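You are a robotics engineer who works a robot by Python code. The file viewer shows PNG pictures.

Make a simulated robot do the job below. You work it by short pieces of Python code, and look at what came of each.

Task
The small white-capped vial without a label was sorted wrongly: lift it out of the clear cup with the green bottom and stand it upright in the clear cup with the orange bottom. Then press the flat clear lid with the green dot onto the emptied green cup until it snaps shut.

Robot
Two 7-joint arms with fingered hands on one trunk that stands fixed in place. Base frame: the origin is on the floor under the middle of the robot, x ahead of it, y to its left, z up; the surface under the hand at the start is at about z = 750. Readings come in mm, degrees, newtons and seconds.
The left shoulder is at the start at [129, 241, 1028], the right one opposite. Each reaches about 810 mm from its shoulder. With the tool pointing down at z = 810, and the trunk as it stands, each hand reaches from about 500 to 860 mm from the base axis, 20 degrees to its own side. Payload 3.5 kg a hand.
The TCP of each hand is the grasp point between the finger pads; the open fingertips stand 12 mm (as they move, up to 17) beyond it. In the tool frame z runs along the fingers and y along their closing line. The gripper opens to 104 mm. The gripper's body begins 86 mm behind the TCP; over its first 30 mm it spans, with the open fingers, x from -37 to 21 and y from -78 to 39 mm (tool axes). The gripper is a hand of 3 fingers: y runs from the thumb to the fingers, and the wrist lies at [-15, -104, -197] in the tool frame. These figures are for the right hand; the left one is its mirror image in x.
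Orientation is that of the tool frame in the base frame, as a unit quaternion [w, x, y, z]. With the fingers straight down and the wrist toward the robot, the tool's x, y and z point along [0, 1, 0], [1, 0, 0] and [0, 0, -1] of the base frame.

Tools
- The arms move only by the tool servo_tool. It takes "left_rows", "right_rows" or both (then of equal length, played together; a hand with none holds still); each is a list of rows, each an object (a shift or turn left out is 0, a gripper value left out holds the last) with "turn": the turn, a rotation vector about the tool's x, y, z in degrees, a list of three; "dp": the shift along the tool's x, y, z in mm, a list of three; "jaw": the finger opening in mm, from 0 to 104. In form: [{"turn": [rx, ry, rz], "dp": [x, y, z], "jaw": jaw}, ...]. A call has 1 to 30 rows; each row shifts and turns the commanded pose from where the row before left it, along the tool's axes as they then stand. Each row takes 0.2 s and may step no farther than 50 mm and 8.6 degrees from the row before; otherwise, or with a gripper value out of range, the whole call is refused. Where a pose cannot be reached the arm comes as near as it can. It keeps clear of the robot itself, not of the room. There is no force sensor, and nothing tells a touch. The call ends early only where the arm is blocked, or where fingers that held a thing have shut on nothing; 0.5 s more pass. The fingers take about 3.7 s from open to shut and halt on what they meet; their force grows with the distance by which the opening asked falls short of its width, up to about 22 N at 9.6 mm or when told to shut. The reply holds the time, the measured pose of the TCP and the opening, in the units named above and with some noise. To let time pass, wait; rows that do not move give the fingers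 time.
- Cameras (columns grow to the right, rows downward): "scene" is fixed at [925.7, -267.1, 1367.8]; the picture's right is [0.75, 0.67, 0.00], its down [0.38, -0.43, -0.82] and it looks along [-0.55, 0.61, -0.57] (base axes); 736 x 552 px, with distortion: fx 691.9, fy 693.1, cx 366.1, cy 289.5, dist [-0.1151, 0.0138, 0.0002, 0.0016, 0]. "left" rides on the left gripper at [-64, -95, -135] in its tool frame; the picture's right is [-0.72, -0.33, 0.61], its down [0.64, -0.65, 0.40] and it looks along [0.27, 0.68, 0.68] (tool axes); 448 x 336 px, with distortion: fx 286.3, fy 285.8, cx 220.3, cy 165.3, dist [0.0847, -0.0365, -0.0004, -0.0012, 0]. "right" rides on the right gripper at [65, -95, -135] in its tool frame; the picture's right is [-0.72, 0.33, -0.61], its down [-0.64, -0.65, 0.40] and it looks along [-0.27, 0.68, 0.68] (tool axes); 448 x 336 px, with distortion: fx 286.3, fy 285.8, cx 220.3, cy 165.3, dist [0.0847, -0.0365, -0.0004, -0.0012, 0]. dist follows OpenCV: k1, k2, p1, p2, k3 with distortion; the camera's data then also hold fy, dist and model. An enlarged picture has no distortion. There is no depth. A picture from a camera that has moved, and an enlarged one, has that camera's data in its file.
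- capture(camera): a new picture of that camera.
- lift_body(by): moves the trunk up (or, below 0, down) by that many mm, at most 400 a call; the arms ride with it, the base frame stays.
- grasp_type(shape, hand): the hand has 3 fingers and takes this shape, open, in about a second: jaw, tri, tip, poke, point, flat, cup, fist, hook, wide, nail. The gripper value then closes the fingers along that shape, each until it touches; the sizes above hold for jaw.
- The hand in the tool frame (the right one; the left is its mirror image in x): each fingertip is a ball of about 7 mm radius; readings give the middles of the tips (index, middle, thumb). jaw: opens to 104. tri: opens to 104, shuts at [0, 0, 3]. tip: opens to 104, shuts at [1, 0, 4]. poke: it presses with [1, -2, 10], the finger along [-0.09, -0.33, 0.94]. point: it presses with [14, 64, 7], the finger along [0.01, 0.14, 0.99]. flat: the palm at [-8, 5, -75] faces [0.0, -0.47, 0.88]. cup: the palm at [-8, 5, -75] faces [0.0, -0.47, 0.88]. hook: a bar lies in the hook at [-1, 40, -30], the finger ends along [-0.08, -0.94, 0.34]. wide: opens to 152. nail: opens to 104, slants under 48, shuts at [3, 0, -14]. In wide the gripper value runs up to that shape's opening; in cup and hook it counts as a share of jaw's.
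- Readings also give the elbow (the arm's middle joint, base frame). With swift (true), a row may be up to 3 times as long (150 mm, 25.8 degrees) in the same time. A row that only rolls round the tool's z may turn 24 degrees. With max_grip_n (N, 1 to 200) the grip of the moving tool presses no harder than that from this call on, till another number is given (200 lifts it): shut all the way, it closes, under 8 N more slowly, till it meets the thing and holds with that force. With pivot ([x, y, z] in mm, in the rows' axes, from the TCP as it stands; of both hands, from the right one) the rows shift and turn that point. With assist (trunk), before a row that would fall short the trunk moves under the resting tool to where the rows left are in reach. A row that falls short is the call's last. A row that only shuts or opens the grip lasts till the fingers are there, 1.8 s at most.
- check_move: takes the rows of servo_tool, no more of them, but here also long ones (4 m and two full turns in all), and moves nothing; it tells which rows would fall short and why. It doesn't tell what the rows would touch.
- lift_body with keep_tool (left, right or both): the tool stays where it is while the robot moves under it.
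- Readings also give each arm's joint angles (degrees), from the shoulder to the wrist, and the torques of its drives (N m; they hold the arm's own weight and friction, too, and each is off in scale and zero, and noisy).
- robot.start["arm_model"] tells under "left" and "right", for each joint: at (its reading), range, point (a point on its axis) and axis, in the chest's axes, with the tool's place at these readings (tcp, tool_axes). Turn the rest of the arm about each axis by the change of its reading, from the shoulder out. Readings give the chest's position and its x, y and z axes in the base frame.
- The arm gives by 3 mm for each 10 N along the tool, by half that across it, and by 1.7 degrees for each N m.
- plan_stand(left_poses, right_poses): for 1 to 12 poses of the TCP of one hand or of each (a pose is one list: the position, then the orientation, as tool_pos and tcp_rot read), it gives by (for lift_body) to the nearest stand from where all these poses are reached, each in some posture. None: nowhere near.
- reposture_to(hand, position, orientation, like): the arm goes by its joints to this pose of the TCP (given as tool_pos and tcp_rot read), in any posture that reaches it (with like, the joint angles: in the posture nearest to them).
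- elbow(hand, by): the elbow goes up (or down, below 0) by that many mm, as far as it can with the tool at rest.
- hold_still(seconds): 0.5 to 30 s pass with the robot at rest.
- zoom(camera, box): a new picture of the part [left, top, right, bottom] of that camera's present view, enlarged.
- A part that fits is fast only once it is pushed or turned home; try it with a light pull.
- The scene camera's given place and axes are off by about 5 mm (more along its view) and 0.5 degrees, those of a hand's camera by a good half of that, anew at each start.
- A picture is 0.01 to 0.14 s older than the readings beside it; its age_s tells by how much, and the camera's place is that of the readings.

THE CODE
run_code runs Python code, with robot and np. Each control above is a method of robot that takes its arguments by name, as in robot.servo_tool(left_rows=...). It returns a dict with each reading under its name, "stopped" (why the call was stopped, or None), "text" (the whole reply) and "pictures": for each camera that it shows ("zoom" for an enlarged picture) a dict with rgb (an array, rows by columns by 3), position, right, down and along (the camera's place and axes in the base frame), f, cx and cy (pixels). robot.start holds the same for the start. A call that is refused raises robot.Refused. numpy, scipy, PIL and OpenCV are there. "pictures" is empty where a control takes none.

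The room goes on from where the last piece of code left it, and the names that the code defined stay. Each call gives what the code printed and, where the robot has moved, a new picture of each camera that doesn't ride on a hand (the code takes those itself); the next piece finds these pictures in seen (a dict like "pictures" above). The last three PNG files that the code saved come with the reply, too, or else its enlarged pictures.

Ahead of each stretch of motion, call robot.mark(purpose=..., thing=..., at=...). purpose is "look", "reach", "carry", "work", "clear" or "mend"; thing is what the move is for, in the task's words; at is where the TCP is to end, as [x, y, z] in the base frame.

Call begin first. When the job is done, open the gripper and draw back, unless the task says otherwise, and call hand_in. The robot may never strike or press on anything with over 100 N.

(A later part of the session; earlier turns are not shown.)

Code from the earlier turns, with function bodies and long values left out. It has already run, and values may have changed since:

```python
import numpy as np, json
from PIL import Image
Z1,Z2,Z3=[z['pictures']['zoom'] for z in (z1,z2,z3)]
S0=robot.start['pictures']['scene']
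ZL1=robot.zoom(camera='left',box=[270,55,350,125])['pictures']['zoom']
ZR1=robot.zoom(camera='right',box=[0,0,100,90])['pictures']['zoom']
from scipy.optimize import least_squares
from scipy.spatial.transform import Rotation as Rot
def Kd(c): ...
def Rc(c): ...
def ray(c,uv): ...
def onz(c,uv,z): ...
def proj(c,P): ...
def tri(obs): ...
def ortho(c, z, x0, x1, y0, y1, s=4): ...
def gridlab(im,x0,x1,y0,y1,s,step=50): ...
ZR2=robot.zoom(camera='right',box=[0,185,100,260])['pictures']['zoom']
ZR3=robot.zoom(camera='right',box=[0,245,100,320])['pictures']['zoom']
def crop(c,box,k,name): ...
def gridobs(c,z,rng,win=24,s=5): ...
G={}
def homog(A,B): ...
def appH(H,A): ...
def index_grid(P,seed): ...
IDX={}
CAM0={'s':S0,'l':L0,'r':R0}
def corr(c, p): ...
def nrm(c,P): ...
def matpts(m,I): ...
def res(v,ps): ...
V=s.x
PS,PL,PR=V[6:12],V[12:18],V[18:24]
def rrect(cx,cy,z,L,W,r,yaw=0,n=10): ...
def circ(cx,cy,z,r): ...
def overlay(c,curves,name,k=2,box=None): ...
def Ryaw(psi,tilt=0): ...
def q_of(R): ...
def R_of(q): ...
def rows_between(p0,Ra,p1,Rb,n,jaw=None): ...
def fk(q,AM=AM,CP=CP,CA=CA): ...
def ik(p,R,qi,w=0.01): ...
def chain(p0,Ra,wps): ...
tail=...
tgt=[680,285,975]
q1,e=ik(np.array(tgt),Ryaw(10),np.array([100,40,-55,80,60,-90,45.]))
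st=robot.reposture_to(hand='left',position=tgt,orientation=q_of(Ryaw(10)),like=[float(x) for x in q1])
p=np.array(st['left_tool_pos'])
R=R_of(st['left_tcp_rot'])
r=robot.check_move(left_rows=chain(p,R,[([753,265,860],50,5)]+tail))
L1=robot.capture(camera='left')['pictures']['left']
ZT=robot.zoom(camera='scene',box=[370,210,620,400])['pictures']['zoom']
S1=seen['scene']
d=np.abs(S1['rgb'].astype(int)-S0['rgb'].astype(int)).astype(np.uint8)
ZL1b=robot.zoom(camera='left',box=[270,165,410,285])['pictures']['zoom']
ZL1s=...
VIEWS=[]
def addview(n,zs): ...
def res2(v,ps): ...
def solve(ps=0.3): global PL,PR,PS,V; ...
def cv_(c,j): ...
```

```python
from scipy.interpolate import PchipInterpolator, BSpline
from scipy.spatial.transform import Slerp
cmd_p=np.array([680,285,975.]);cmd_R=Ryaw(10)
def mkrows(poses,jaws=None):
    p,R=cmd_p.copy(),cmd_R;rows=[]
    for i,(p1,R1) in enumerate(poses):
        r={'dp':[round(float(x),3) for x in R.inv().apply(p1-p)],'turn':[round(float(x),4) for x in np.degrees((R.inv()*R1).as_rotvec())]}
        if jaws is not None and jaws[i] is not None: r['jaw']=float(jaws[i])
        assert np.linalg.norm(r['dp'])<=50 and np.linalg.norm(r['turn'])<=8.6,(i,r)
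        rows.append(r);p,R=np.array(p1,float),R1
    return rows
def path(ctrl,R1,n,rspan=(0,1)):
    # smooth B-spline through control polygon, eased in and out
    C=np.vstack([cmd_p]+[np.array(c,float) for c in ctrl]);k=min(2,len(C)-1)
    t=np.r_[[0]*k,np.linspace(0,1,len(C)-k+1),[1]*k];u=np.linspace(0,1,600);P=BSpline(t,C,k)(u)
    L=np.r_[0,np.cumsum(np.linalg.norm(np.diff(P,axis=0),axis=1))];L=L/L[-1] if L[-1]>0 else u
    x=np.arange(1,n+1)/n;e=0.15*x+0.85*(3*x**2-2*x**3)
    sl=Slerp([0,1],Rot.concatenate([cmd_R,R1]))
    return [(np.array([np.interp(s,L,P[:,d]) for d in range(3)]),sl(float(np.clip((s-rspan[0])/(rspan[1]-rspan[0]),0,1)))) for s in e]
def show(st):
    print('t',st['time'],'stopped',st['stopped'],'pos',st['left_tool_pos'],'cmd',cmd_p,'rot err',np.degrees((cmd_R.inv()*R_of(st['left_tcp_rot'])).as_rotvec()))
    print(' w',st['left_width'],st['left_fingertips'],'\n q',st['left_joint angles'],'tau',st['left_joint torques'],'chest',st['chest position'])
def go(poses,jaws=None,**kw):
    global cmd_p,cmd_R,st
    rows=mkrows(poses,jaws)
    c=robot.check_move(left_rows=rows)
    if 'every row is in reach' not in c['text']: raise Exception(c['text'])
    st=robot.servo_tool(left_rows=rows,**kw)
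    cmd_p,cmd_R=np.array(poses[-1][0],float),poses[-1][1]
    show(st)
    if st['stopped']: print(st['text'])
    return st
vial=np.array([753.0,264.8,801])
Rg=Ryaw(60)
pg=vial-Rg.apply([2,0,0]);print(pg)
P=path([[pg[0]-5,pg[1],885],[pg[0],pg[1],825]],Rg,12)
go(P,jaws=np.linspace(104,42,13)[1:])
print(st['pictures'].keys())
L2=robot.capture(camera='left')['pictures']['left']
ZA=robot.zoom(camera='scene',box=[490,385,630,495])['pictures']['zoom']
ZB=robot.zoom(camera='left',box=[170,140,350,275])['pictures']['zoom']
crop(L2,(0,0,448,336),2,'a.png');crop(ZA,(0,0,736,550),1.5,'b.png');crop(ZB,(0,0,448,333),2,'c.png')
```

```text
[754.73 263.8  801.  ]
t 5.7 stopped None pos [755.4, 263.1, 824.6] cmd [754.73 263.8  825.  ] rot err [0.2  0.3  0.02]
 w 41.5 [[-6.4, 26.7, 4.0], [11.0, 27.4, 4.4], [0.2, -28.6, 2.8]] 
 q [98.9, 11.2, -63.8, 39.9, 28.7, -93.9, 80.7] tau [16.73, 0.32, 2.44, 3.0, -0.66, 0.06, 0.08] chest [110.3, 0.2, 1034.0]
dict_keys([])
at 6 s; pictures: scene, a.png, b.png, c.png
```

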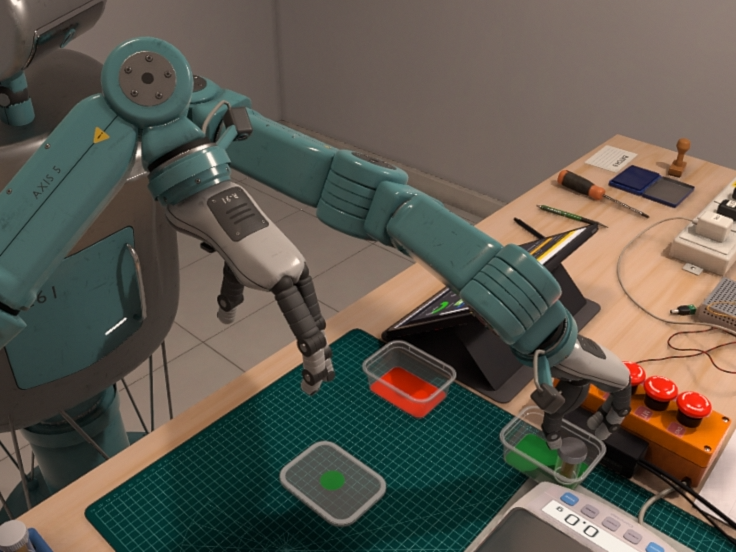

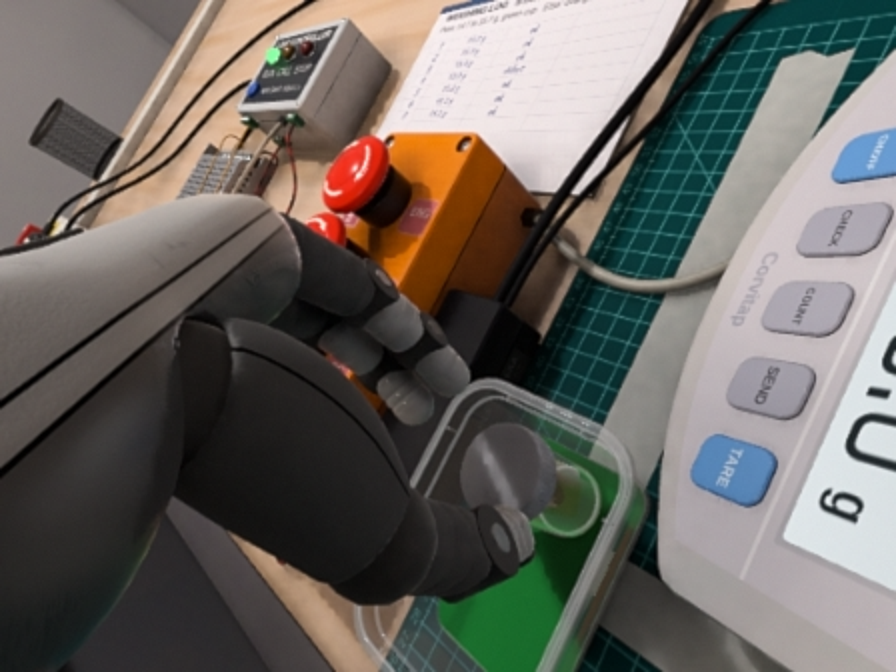

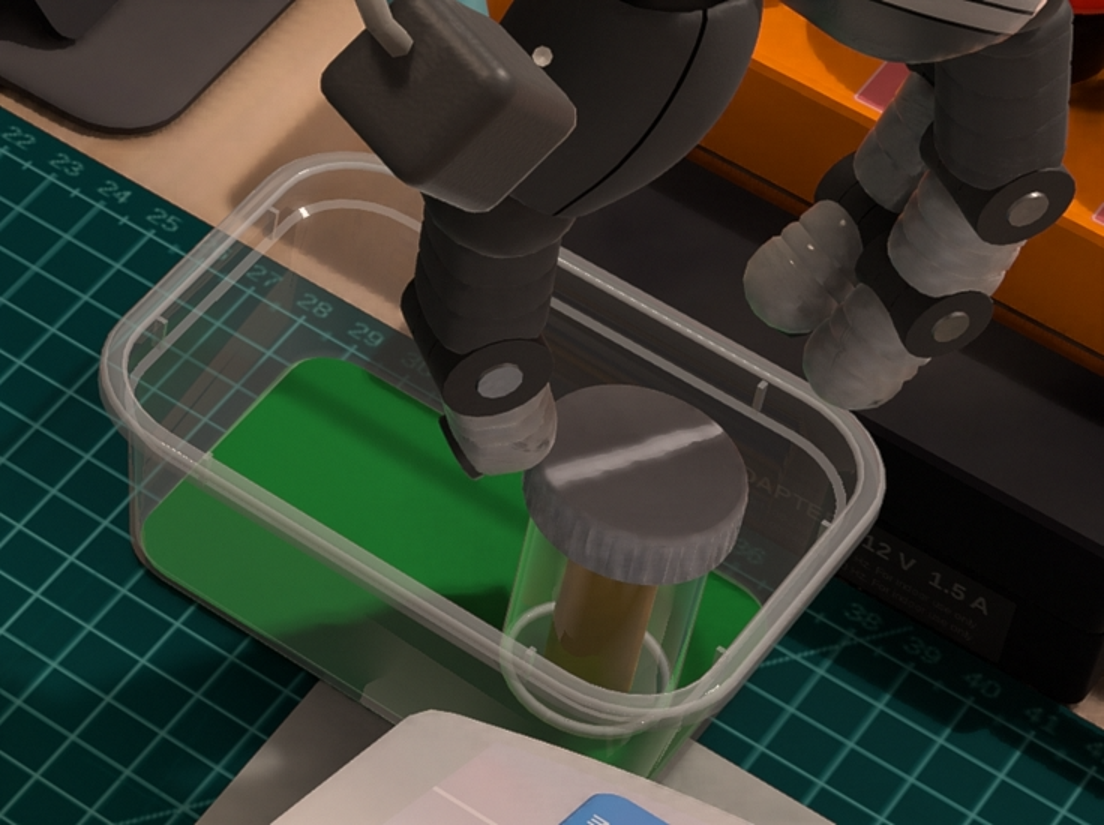

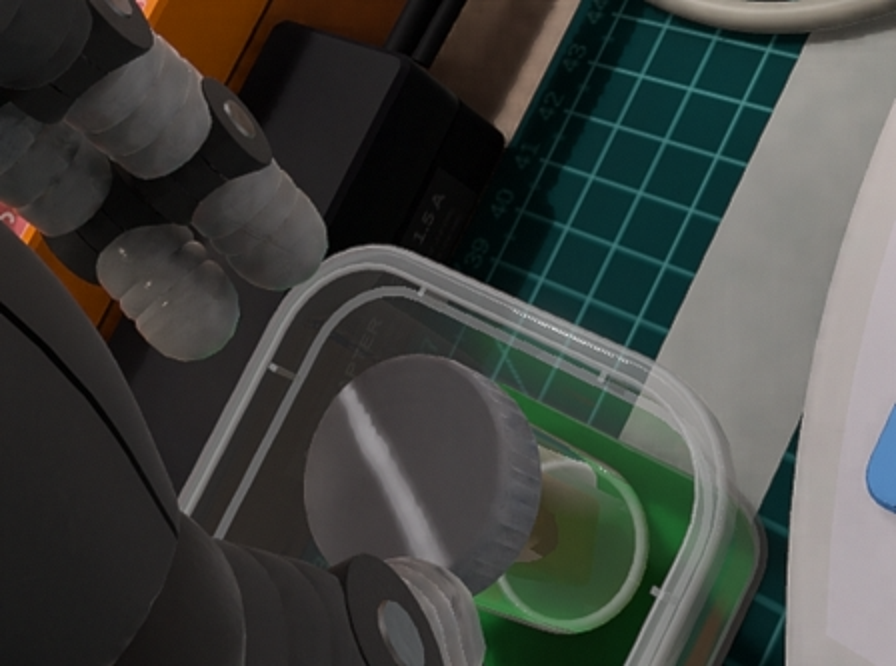

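```python
zs=[robot.zoom(camera='left',box=b)['pictures']['zoom'] for b in ([290,20,420,120],[260,100,380,200],[270,280,370,336])]
addview('l',zs+[ZB]);solve(0.2)
def ball(c,P,r=7):
    v=P-np.array(c['position']);v/=np.linalg.norm(v);a=np.cross(v,[0,0,1.]);a/=np.linalg.norm(a);b=np.cross(v,a)
    t=np.linspace(0,2*np.pi,40);return P+r*(np.outer(np.cos(t),a)+np.outer(np.sin(t),b))
def tips(st): return np.array(st['left_tool_pos'])+R_of(st['left_tcp_rot']).apply(st['left_fingertips'])
T=tips(st);print(T)
cA,cB=cv_(ZA,0),cv_(ZB,4)
top=tri([(cv_(Z1,0),(478,298)),(cv_(ZL1,1),(170,102)),(cv_(ZR1,2),(94,111)),(cv_(ZL1b,3),(176.5,92.5))]);print(top);top=top[0]
for c,nm,k in ((cA,'a.png',1.5),(cB,'b.png',2.5)):
    overlay(c,[ball(c,t) for t in T]+[circ(*top,15.5),circ(top[0],top[1],top[2]-9.5,15.8),rrect(728.3,268.3,top[2]-11.6,105,78.5,18,-0.45)],nm,k)
```

```text
view l 27 27 [-1.47 -0.53] [0.13 0.05] [array([763.8, 150.6, 959.1]), array([763.8, 150.6, 959.1]), array([763.8, 150.6, 959.1]), array([763.8, 150.6, 959.1])]
107.50654185754588 [ -0.1    0.65  -0.03 750.82   0.03  -0.02] [0.72 0.63 0.08 1.4  0.1  0.1 ]
[[-2.2  -1.28 -9.61  0.09  0.1   0.28]
 [ 1.05 -0.51  0.3   0.03  0.03  0.13]
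 [ 0.78  1.04  1.47 -0.13  0.01 -0.3 ]
 [-0.04 -0.02 -0.04  0.    0.01  0.02]
 [ 0.26  0.2   0.54 -0.02 -0.02  0.03]
 [ 0.04  0.06  0.03 -0.02  0.   -0.05]
 [-0.31 -0.07 -0.72  0.01  0.01  0.03]
 [ 0.11 -0.16  0.19  0.02  0.01 -0.03]]
[[774.27 283.02 820.47]
 [759.55 292.33 820.16]
 [740.9  238.44 821.9 ]]
(array([752.83, 263.13, 801.32]), [0.3015521777160326, 0.04186094068634114, 0.6649270153927883, 0.5215819196794033])
at 6 s; pictures: a.png, b.png
```

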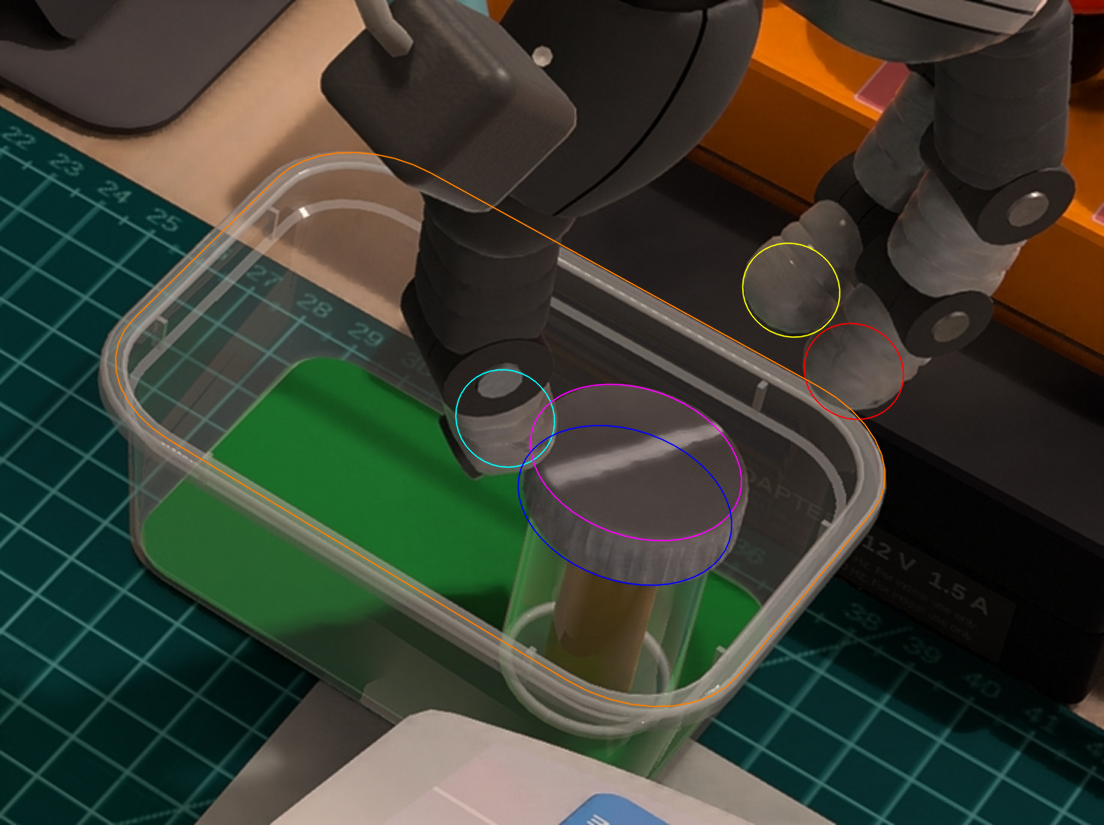

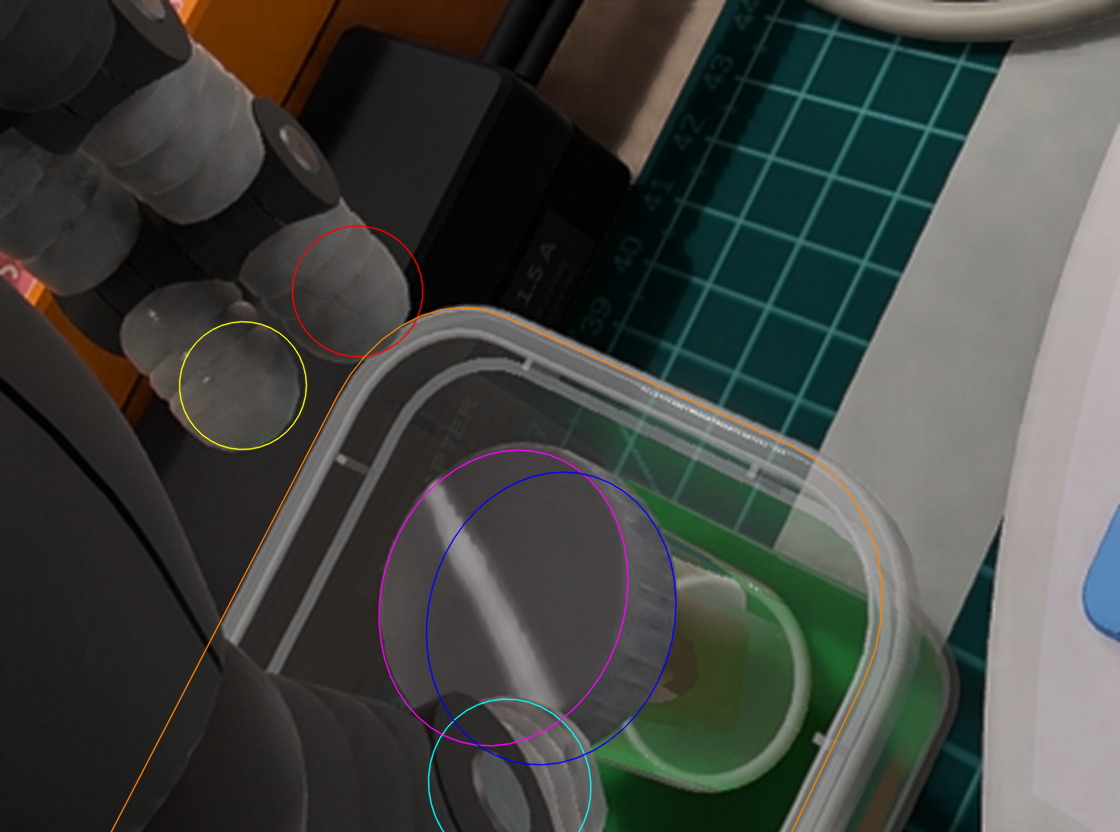

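```python
P=path([[754.5,263.4,801]],Rg,5)
go(P+[P[-1]]*2,jaws=[42]*5+[20,20],max_grip_n=10)
ZA=robot.zoom(camera='scene',box=[490,385,630,495])['pictures']['zoom']
ZB=robot.zoom(camera='left',box=[170,140,350,275])['pictures']['zoom']
ZC=robot.zoom(camera='right',box=[0,0,100,75])['pictures']['zoom']
crop(ZC,(0,0,448,333),2,'a.png');crop(ZA,(0,0,736,550),1.5,'b.png');crop(ZB,(0,0,448,333),2,'c.png')
```

```text
t 8.3 stopped None pos [754.7, 262.9, 799.9] cmd [754.5 263.4 801. ] rot err [0.06 0.22 0.02]
 w 26.8 [[-6.6, 21.1, 3.9], [10.6, 19.7, 3.2], [-0.5, -19.2, 2.9]] 
 q [96.5, 11.1, -63.9, 39.9, 27.6, -92.0, 82.1] tau [17.47, -0.44, 2.38, 2.69, -0.63, 0.06, 0.06] chest [110.4, 0.2, 1034.0]
at 8 s; pictures: scene, a.png, b.png, c.png
```

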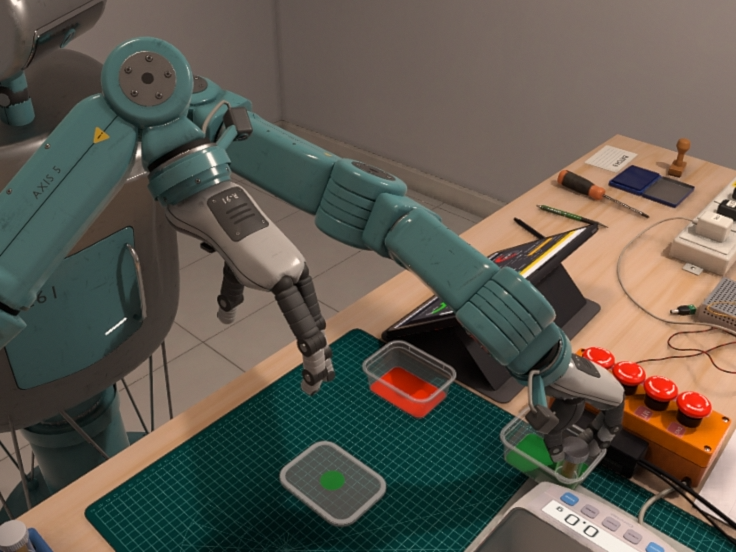

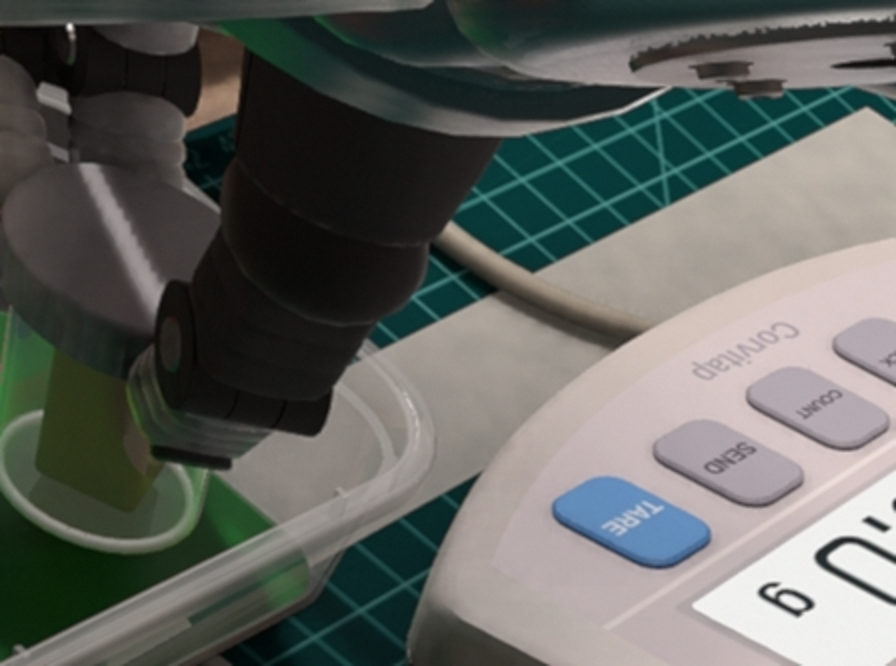

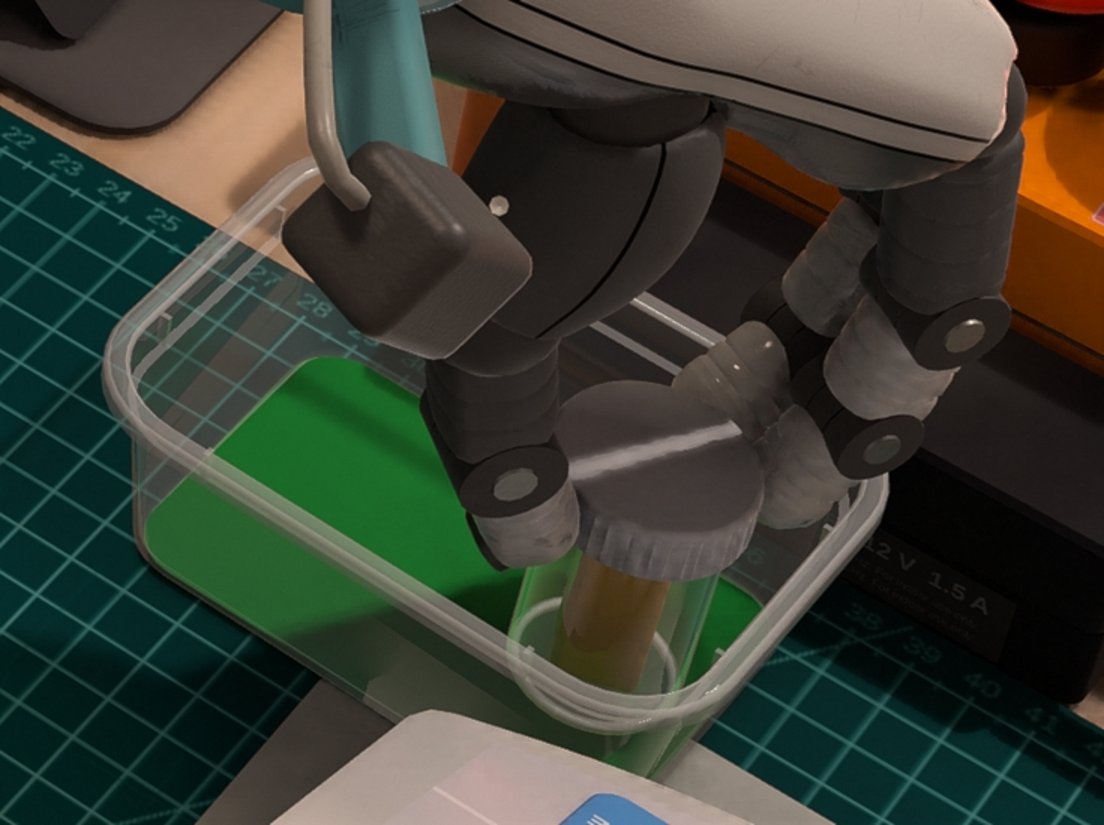

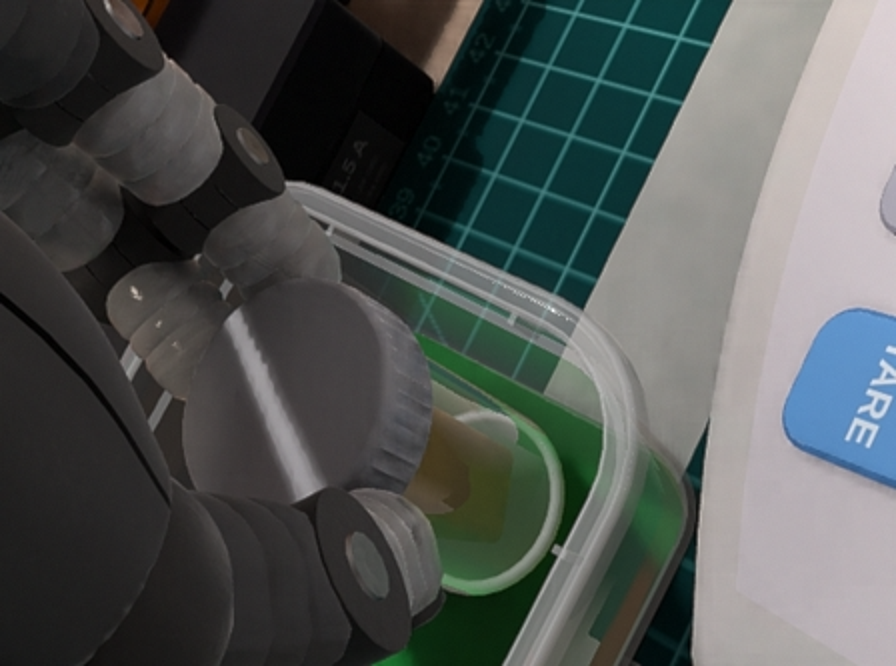

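```python
robot.mark(purpose='carry',thing='small white-capped vial',at=[528,251,801])
P=path([[754.5,263.4,875],[720,261,875],[560,253,875],[528,250.5,875],[528,250.5,810]],Ryaw(0),24,rspan=(0.12,0.85))
print(np.array([p for p,_ in P]))
go(P)
ZA=robot.zoom(camera='scene',box=[340,320,480,425])['pictures']['zoom']
ZB=robot.zoom(camera='left',box=[170,140,350,275])['pictures']['zoom']
L3=robot.capture(camera='left')['pictures']['left']
crop(L3,(0,0,448,333),2,'a.png');crop(ZA,(0,0,736,550),1.5,'b.png');crop(ZB,(0,0,448,333),2,'c.png')
```

```text
[[754.49 263.4  804.63]
 [754.41 263.39 811.06]
 [754.17 263.38 820.02]
 [753.58 263.34 831.26]
 [752.29 263.25 844.48]
 [749.49 263.05 859.27]
 [741.71 262.51 873.57]
 [724.19 261.4  875.  ]
 [705.35 260.36 875.  ]
 [685.74 259.32 875.  ]
 [665.62 258.29 875.  ]
 [645.25 257.26 875.  ]
 [624.88 256.24 875.  ]
 [604.77 255.21 875.  ]
 [585.16 254.18 875.  ]
 [566.31 253.15 875.  ]
 [548.49 252.07 875.  ]
 [535.13 251.06 867.81]
 [530.87 250.72 853.42]
 [529.16 250.59 840.25]
 [528.4  250.53 829.02]
 [528.1  250.51 820.06]
 [528.01 250.5  813.63]
 [528.   250.5  810.  ]]
t 13.5 stopped None pos [527.4, 249.8, 809.9] cmd [528.  250.5 810. ] rot err [-0.08 -0.08 -0.16]
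 w 27.1 [[-6.6, 21.1, 3.9], [10.6, 19.7, 3.2], [0.3, -19.2, 2.4]] 
 q [75.2, 62.2, -57.0, 130.5, 48.3, -84.2, 61.5] tau [9.15, 2.06, 5.07, 2.01, -0.6, 0.26, 0.08] chest [110.3, -0.0, 1033.5]
at 14 s; pictures: scene, a.png, b.png, c.png
```

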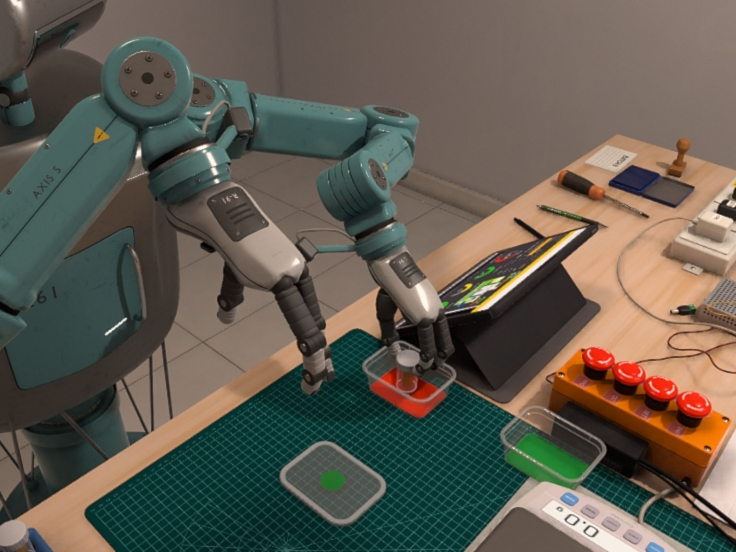

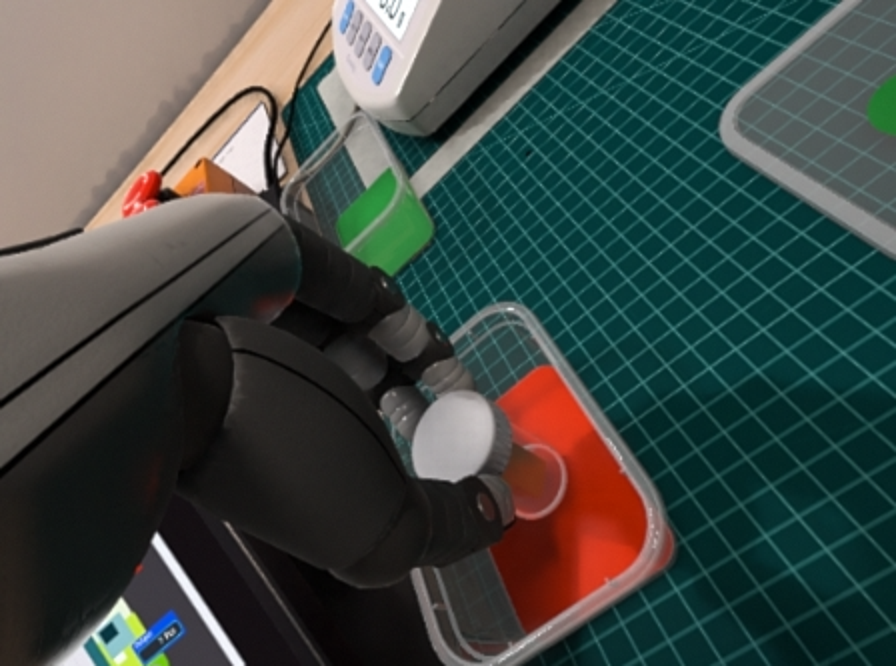

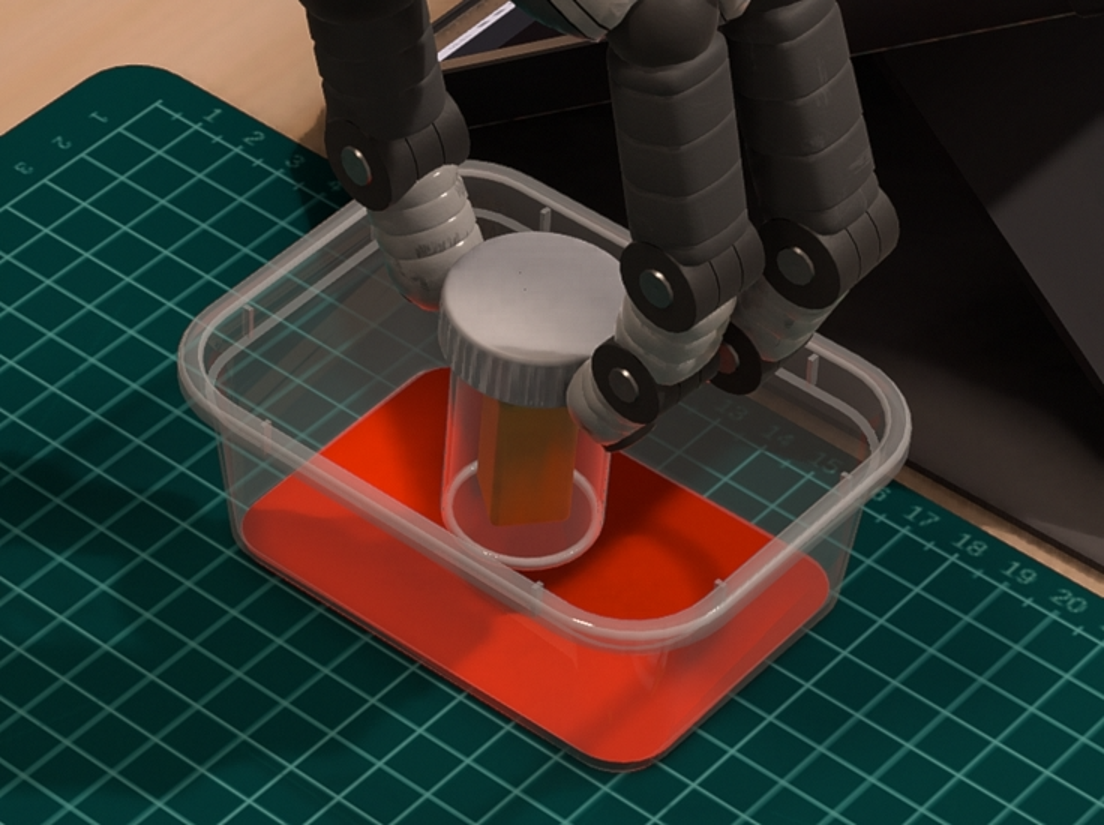

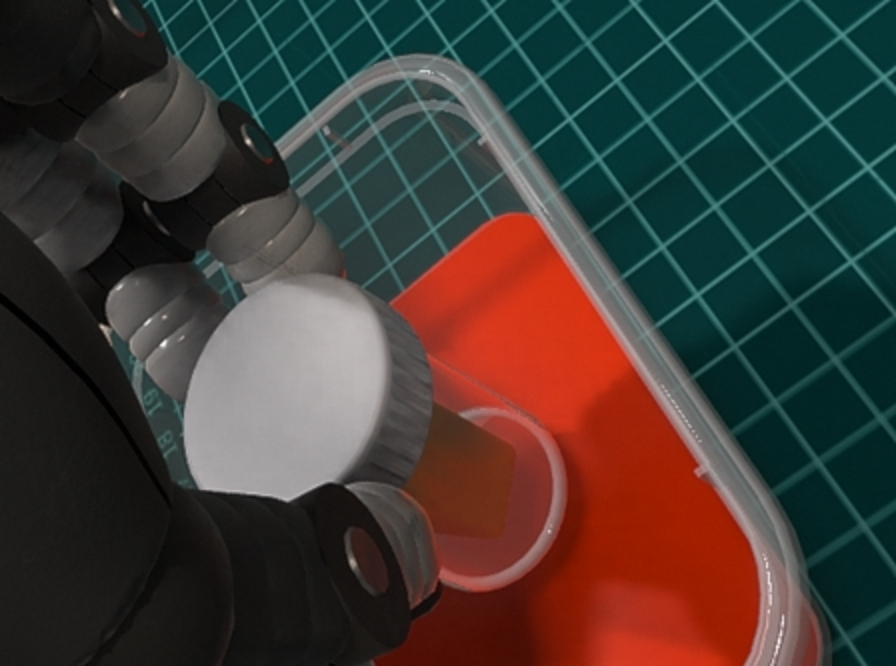

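```python
zs=[robot.zoom(camera='left',box=b)['pictures']['zoom'] for b in ([220,50,360,155],[270,130,448,263],[330,240,448,330])]
addview('l',zs+[ZB]);solve(0.2)
ZLlid=robot.zoom(camera='left',box=[330,0,448,130])['pictures']['zoom']
print('vial bottom',tri([(cv_(ZA,0),(524/1.5,512/1.5)),(cv_(ZB,5),(243,249))]),'was',tri([(cv_(Z1,0),(444,443)),(cv_(ZL1,1),(216,169)),(cv_(ZR1,2),(77,205))]))
P=path([[528,250.5,799.7]],Ryaw(0),4)
go(P)
robot.mark(purpose='clear',thing='small white-capped vial',at=[528,250,845])
go([P[-1]],jaws=[48])
ZA=robot.zoom(camera='scene',box=[340,320,480,425])['pictures']['zoom']
ZB=robot.zoom(camera='left',box=[170,140,350,275])['pictures']['zoom']
crop(ZLlid,(0,0,448,333),2,'a.png');crop(ZA,(0,0,736,550),1.5,'b.png');crop(ZB,(0,0,448,333),2,'c.png')
```

```text
view l 156 156 [-0.41 -0.31] [0.3  0.09] [array([432.3, 186.3, 943.7]), array([432.3, 186.3, 943.7]), array([432.3, 186.3, 943.7]), array([432.3, 186.3, 943.7])]
144.86892766759098 [ -0.6    0.92  -0.07 750.76   0.03  -0.02] [0.67 0.57 0.08 1.4  0.1  0.1 ]
[[-2.84 -1.58 -9.12  0.09  0.06  0.26]
 [ 0.56 -0.18  0.47  0.04 -0.04  0.11]
 [ 0.31  1.16  0.98 -0.1   0.   -0.32]
 [-0.05 -0.03 -0.04  0.    0.    0.01]
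 [ 0.39  0.41  0.28 -0.06  0.01  0.01]
 [ 0.02  0.06  0.02 -0.02  0.   -0.05]
 [-0.19  0.07 -0.99 -0.02  0.02  0.03]
 [ 0.09 -0.19  0.16  0.01  0.01 -0.04]
 [-0.26 -0.3   0.56  0.07 -0.05  0.03]]
vial bottom (array([527.34, 251.1 , 762.58]), [0.3937190968933664, 0.3937190968933905]) was (array([753.11, 263.44, 753.94]), [0.10566713277823592, 0.3895920568489207, 0.4689384493219656])
t 14.6 stopped None pos [529.8, 250.3, 800.0] cmd [528.  250.5 799.7] rot err [-0.08 -0.08 -0.16]
 w 27.2 [[-6.6, 21.1, 3.9], [10.6, 19.7, 3.2], [-1.0, -18.7, 2.8]] 
 q [74.0, 62.2, -57.6, 130.1, 46.8, -83.0, 61.6] tau [8.76, 2.57, 4.68, 1.43, -0.51, 0.26, 0.08] chest [110.3, -0.0, 1033.6]
t 15.9 stopped None pos [529.0, 249.9, 800.2] cmd [528.  250.5 799.7] rot err [-0.08 -0.08 -0.16]
 w 46.4 [[-5.3, 31.1, 3.9], [11.1, 31.1, 2.9], [0.5, -31.6, 2.6]] 
 q [73.8, 62.2, -57.7, 130.1, 46.7, -82.9, 61.6] tau [9.58, 2.36, 5.02, 1.54, -0.51, 0.24, 0.08] chest [110.3, -0.0, 1033.5]
at 16 s; pictures: scene, a.png, b.png, c.png
```

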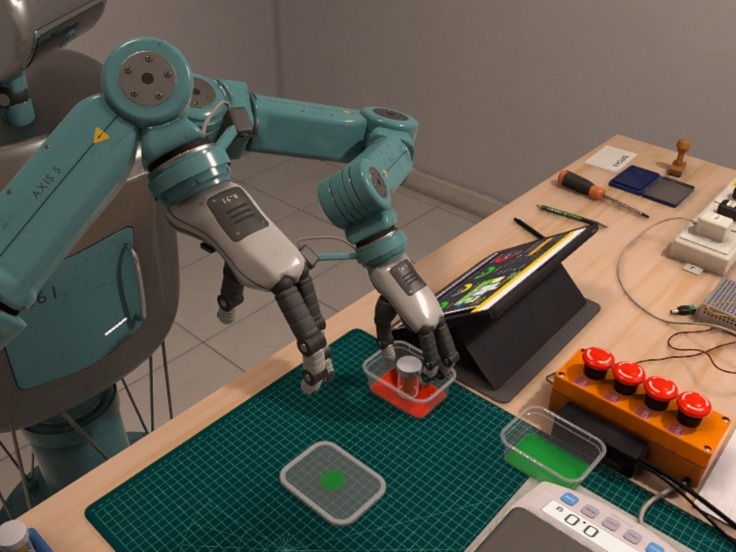

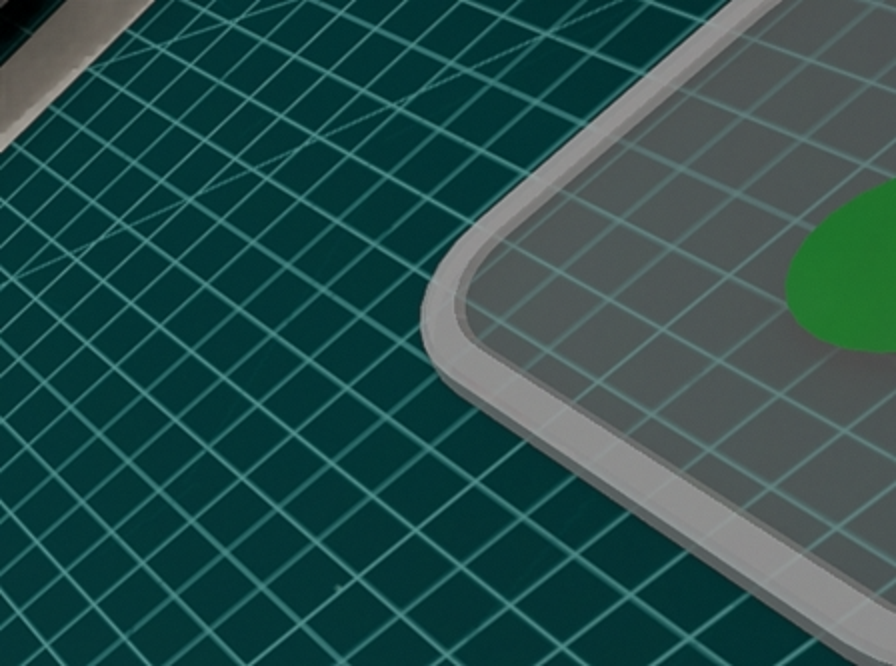

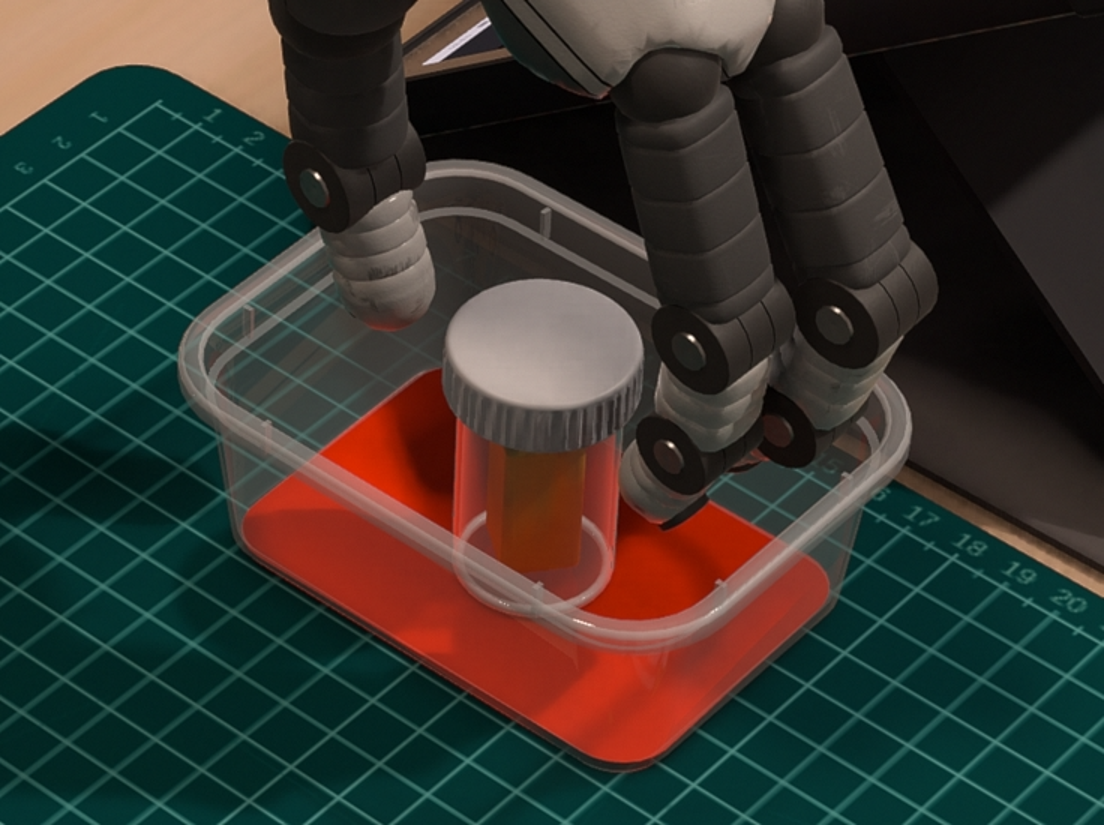

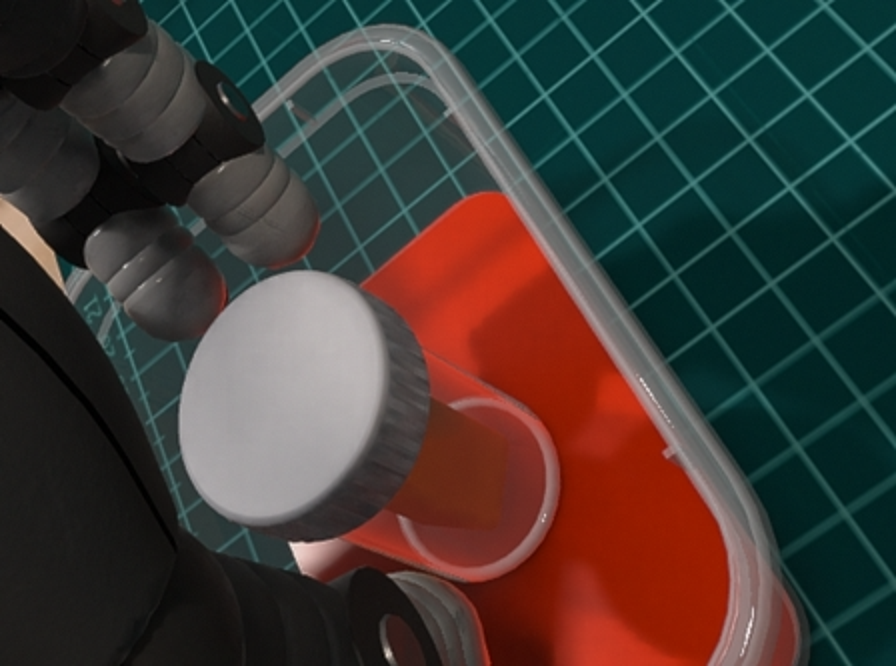

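```python
a=(495,625,30,135,8)
zl=V[3]+4.6
im=gridlab(ortho(cv_(Z3,0),zl,*a),*a,step=10);Image.fromarray(im).save('a.png')
im=np.maximum(np.maximum(ortho(cv_(ZR2,2),zl,*a),ortho(cv_(ZR3,2),zl,*a)),0);Image.fromarray(gridlab(im,*a,step=10)).save('b.png')
im=gridlab(ortho(cv_(ZLlid,5),zl,*a),*a,step=10);Image.fromarray(im).save('c.png')
```

```text
at 16 s; pictures: a.png, b.png, c.png
```

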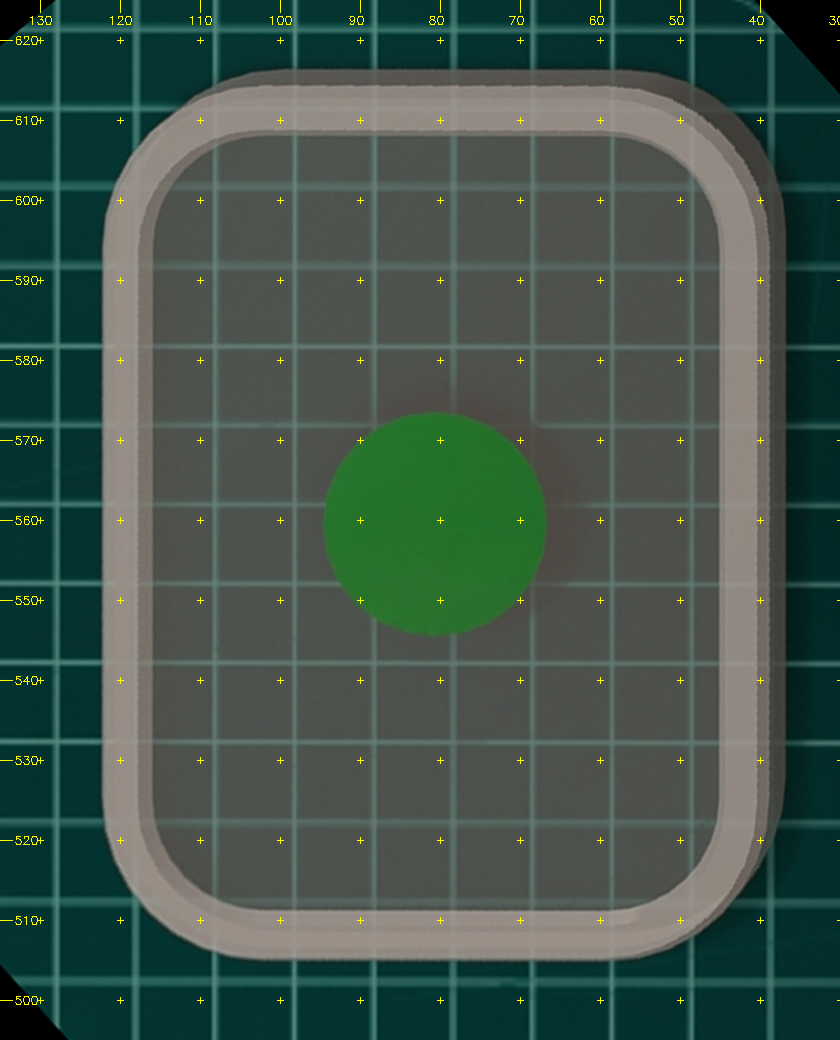

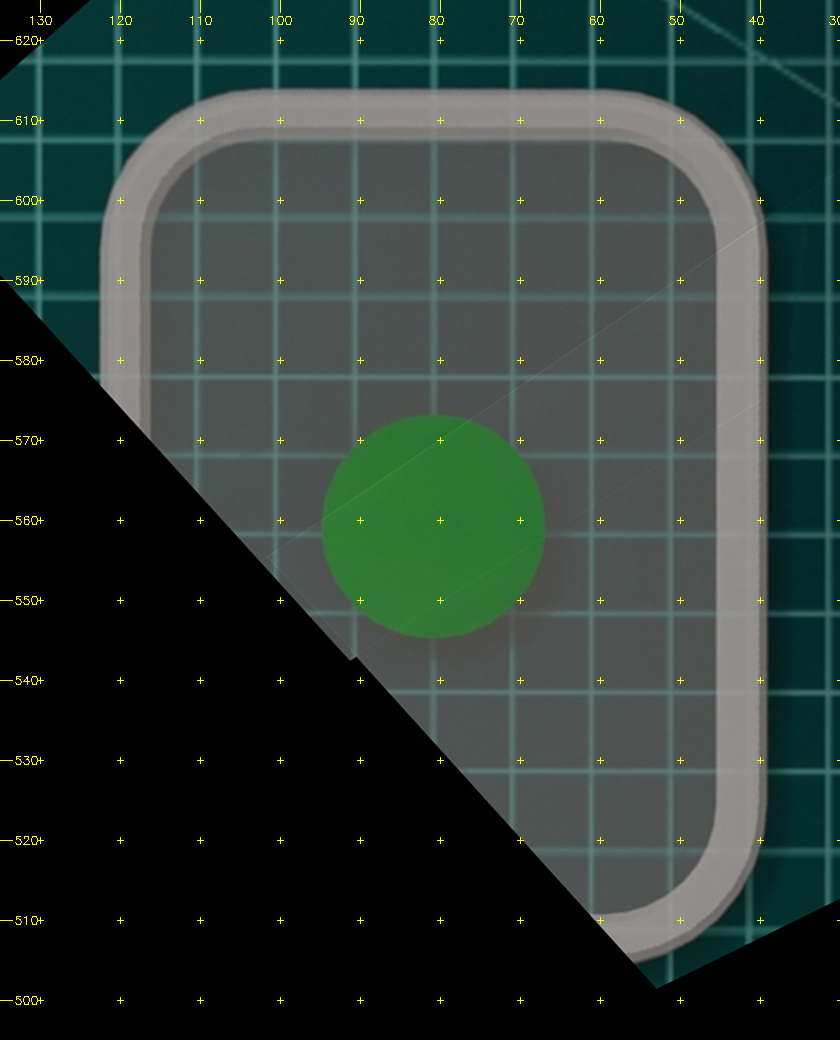

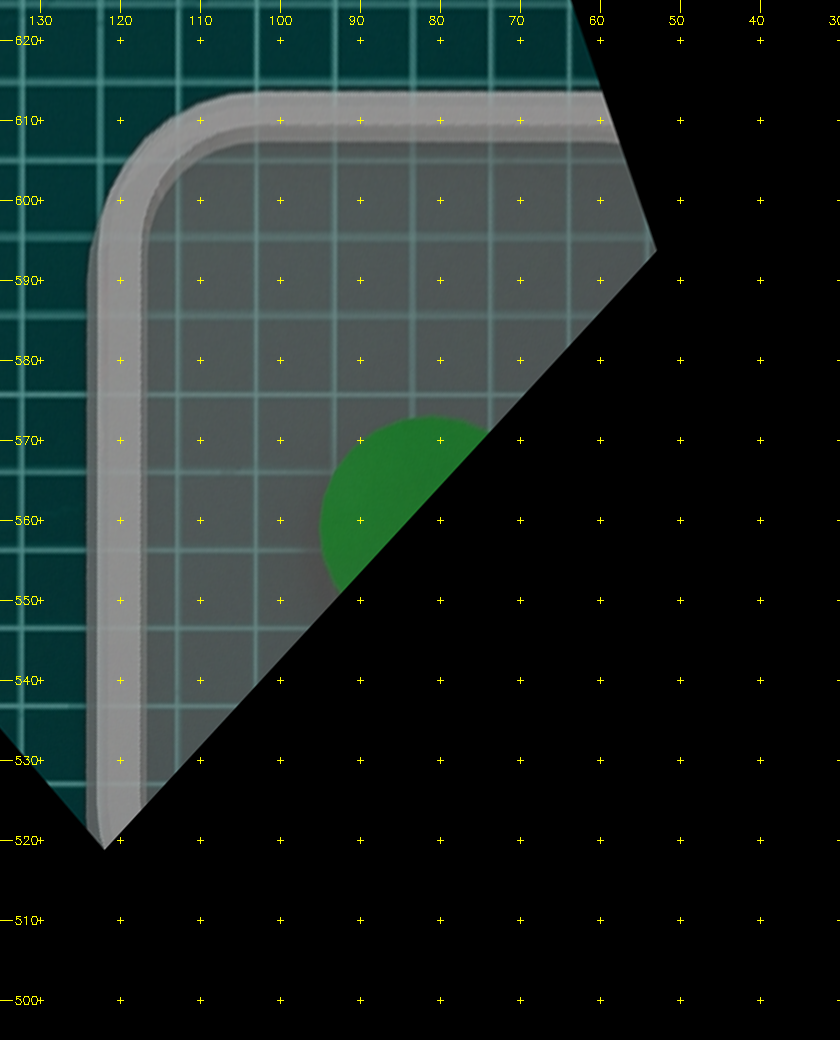

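```python
robot.mark(purpose='reach',thing='flat clear lid with the green dot',at=[559,80,761])
P=path([[528,250.5,845],[535,215,845],[559,80,830],[559,80,785]],Ryaw(0),15)
print(np.array([p for p,_ in P]))
go(P,jaws=[48,48,50]+list(np.linspace(55,104,12)))
st=robot.grasp_type(shape='wide',hand='left');show(st)
L4=robot.capture(camera='left')['pictures']['left']
R4=robot.capture(camera='right')['pictures']['right']
crop(L4,(0,0,448,333),2,'a.png');crop(R4,(0,0,448,333),2,'b.png')
```

```text
[[528.01 250.44 804.62]
 [528.11 249.96 814.16]
 [528.5  247.96 827.48]
 [529.95 240.59 842.1 ]
 [533.47 222.44 844.63]
 [537.25 201.86 843.06]
 [541.15 180.26 841.  ]
 [545.08 158.31 838.69]
 [548.91 136.77 836.  ]
 [552.47 116.73 830.99]
 [555.49  99.74 822.7 ]
 [557.61  87.84 811.31]
 [558.65  81.97 799.29]
 [558.96  80.21 789.91]
 [559.    80.   785.  ]]
t 19.3 stopped None pos [559.8, 79.1, 784.0] cmd [559.  80. 785.] rot err [-0.08 -0.08 -0.16]
 w 103.3 [[-6.1, 58.5, 3.1], [10.7, 57.8, 4.4], [-0.2, -59.0, 2.4]] 
 q [82.0, 27.9, -70.1, 115.3, 35.1, -97.0, 73.6] tau [12.18, -0.51, 4.96, 2.52, -0.72, 0.08, 0.1] chest [110.1, -0.0, 1034.0]
t 20.2 stopped None pos [559.6, 78.9, 784.1] cmd [559.  80. 785.] rot err [-0.08 -0.08 -0.08]
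 w 150.1 [[-5.3, 81.9, -12.8], [10.8, 82.1, -13.4], [-1.1, -82.6, -13.9]] 
 q [82.0, 27.9, -70.1, 115.3, 35.1, -97.1, 73.6] tau [12.54, -0.34, 4.91, 2.26, -0.63, 0.15, 0.07] chest [110.1, -0.0, 1034.0]
at 20 s; pictures: scene, a.png, b.png
```

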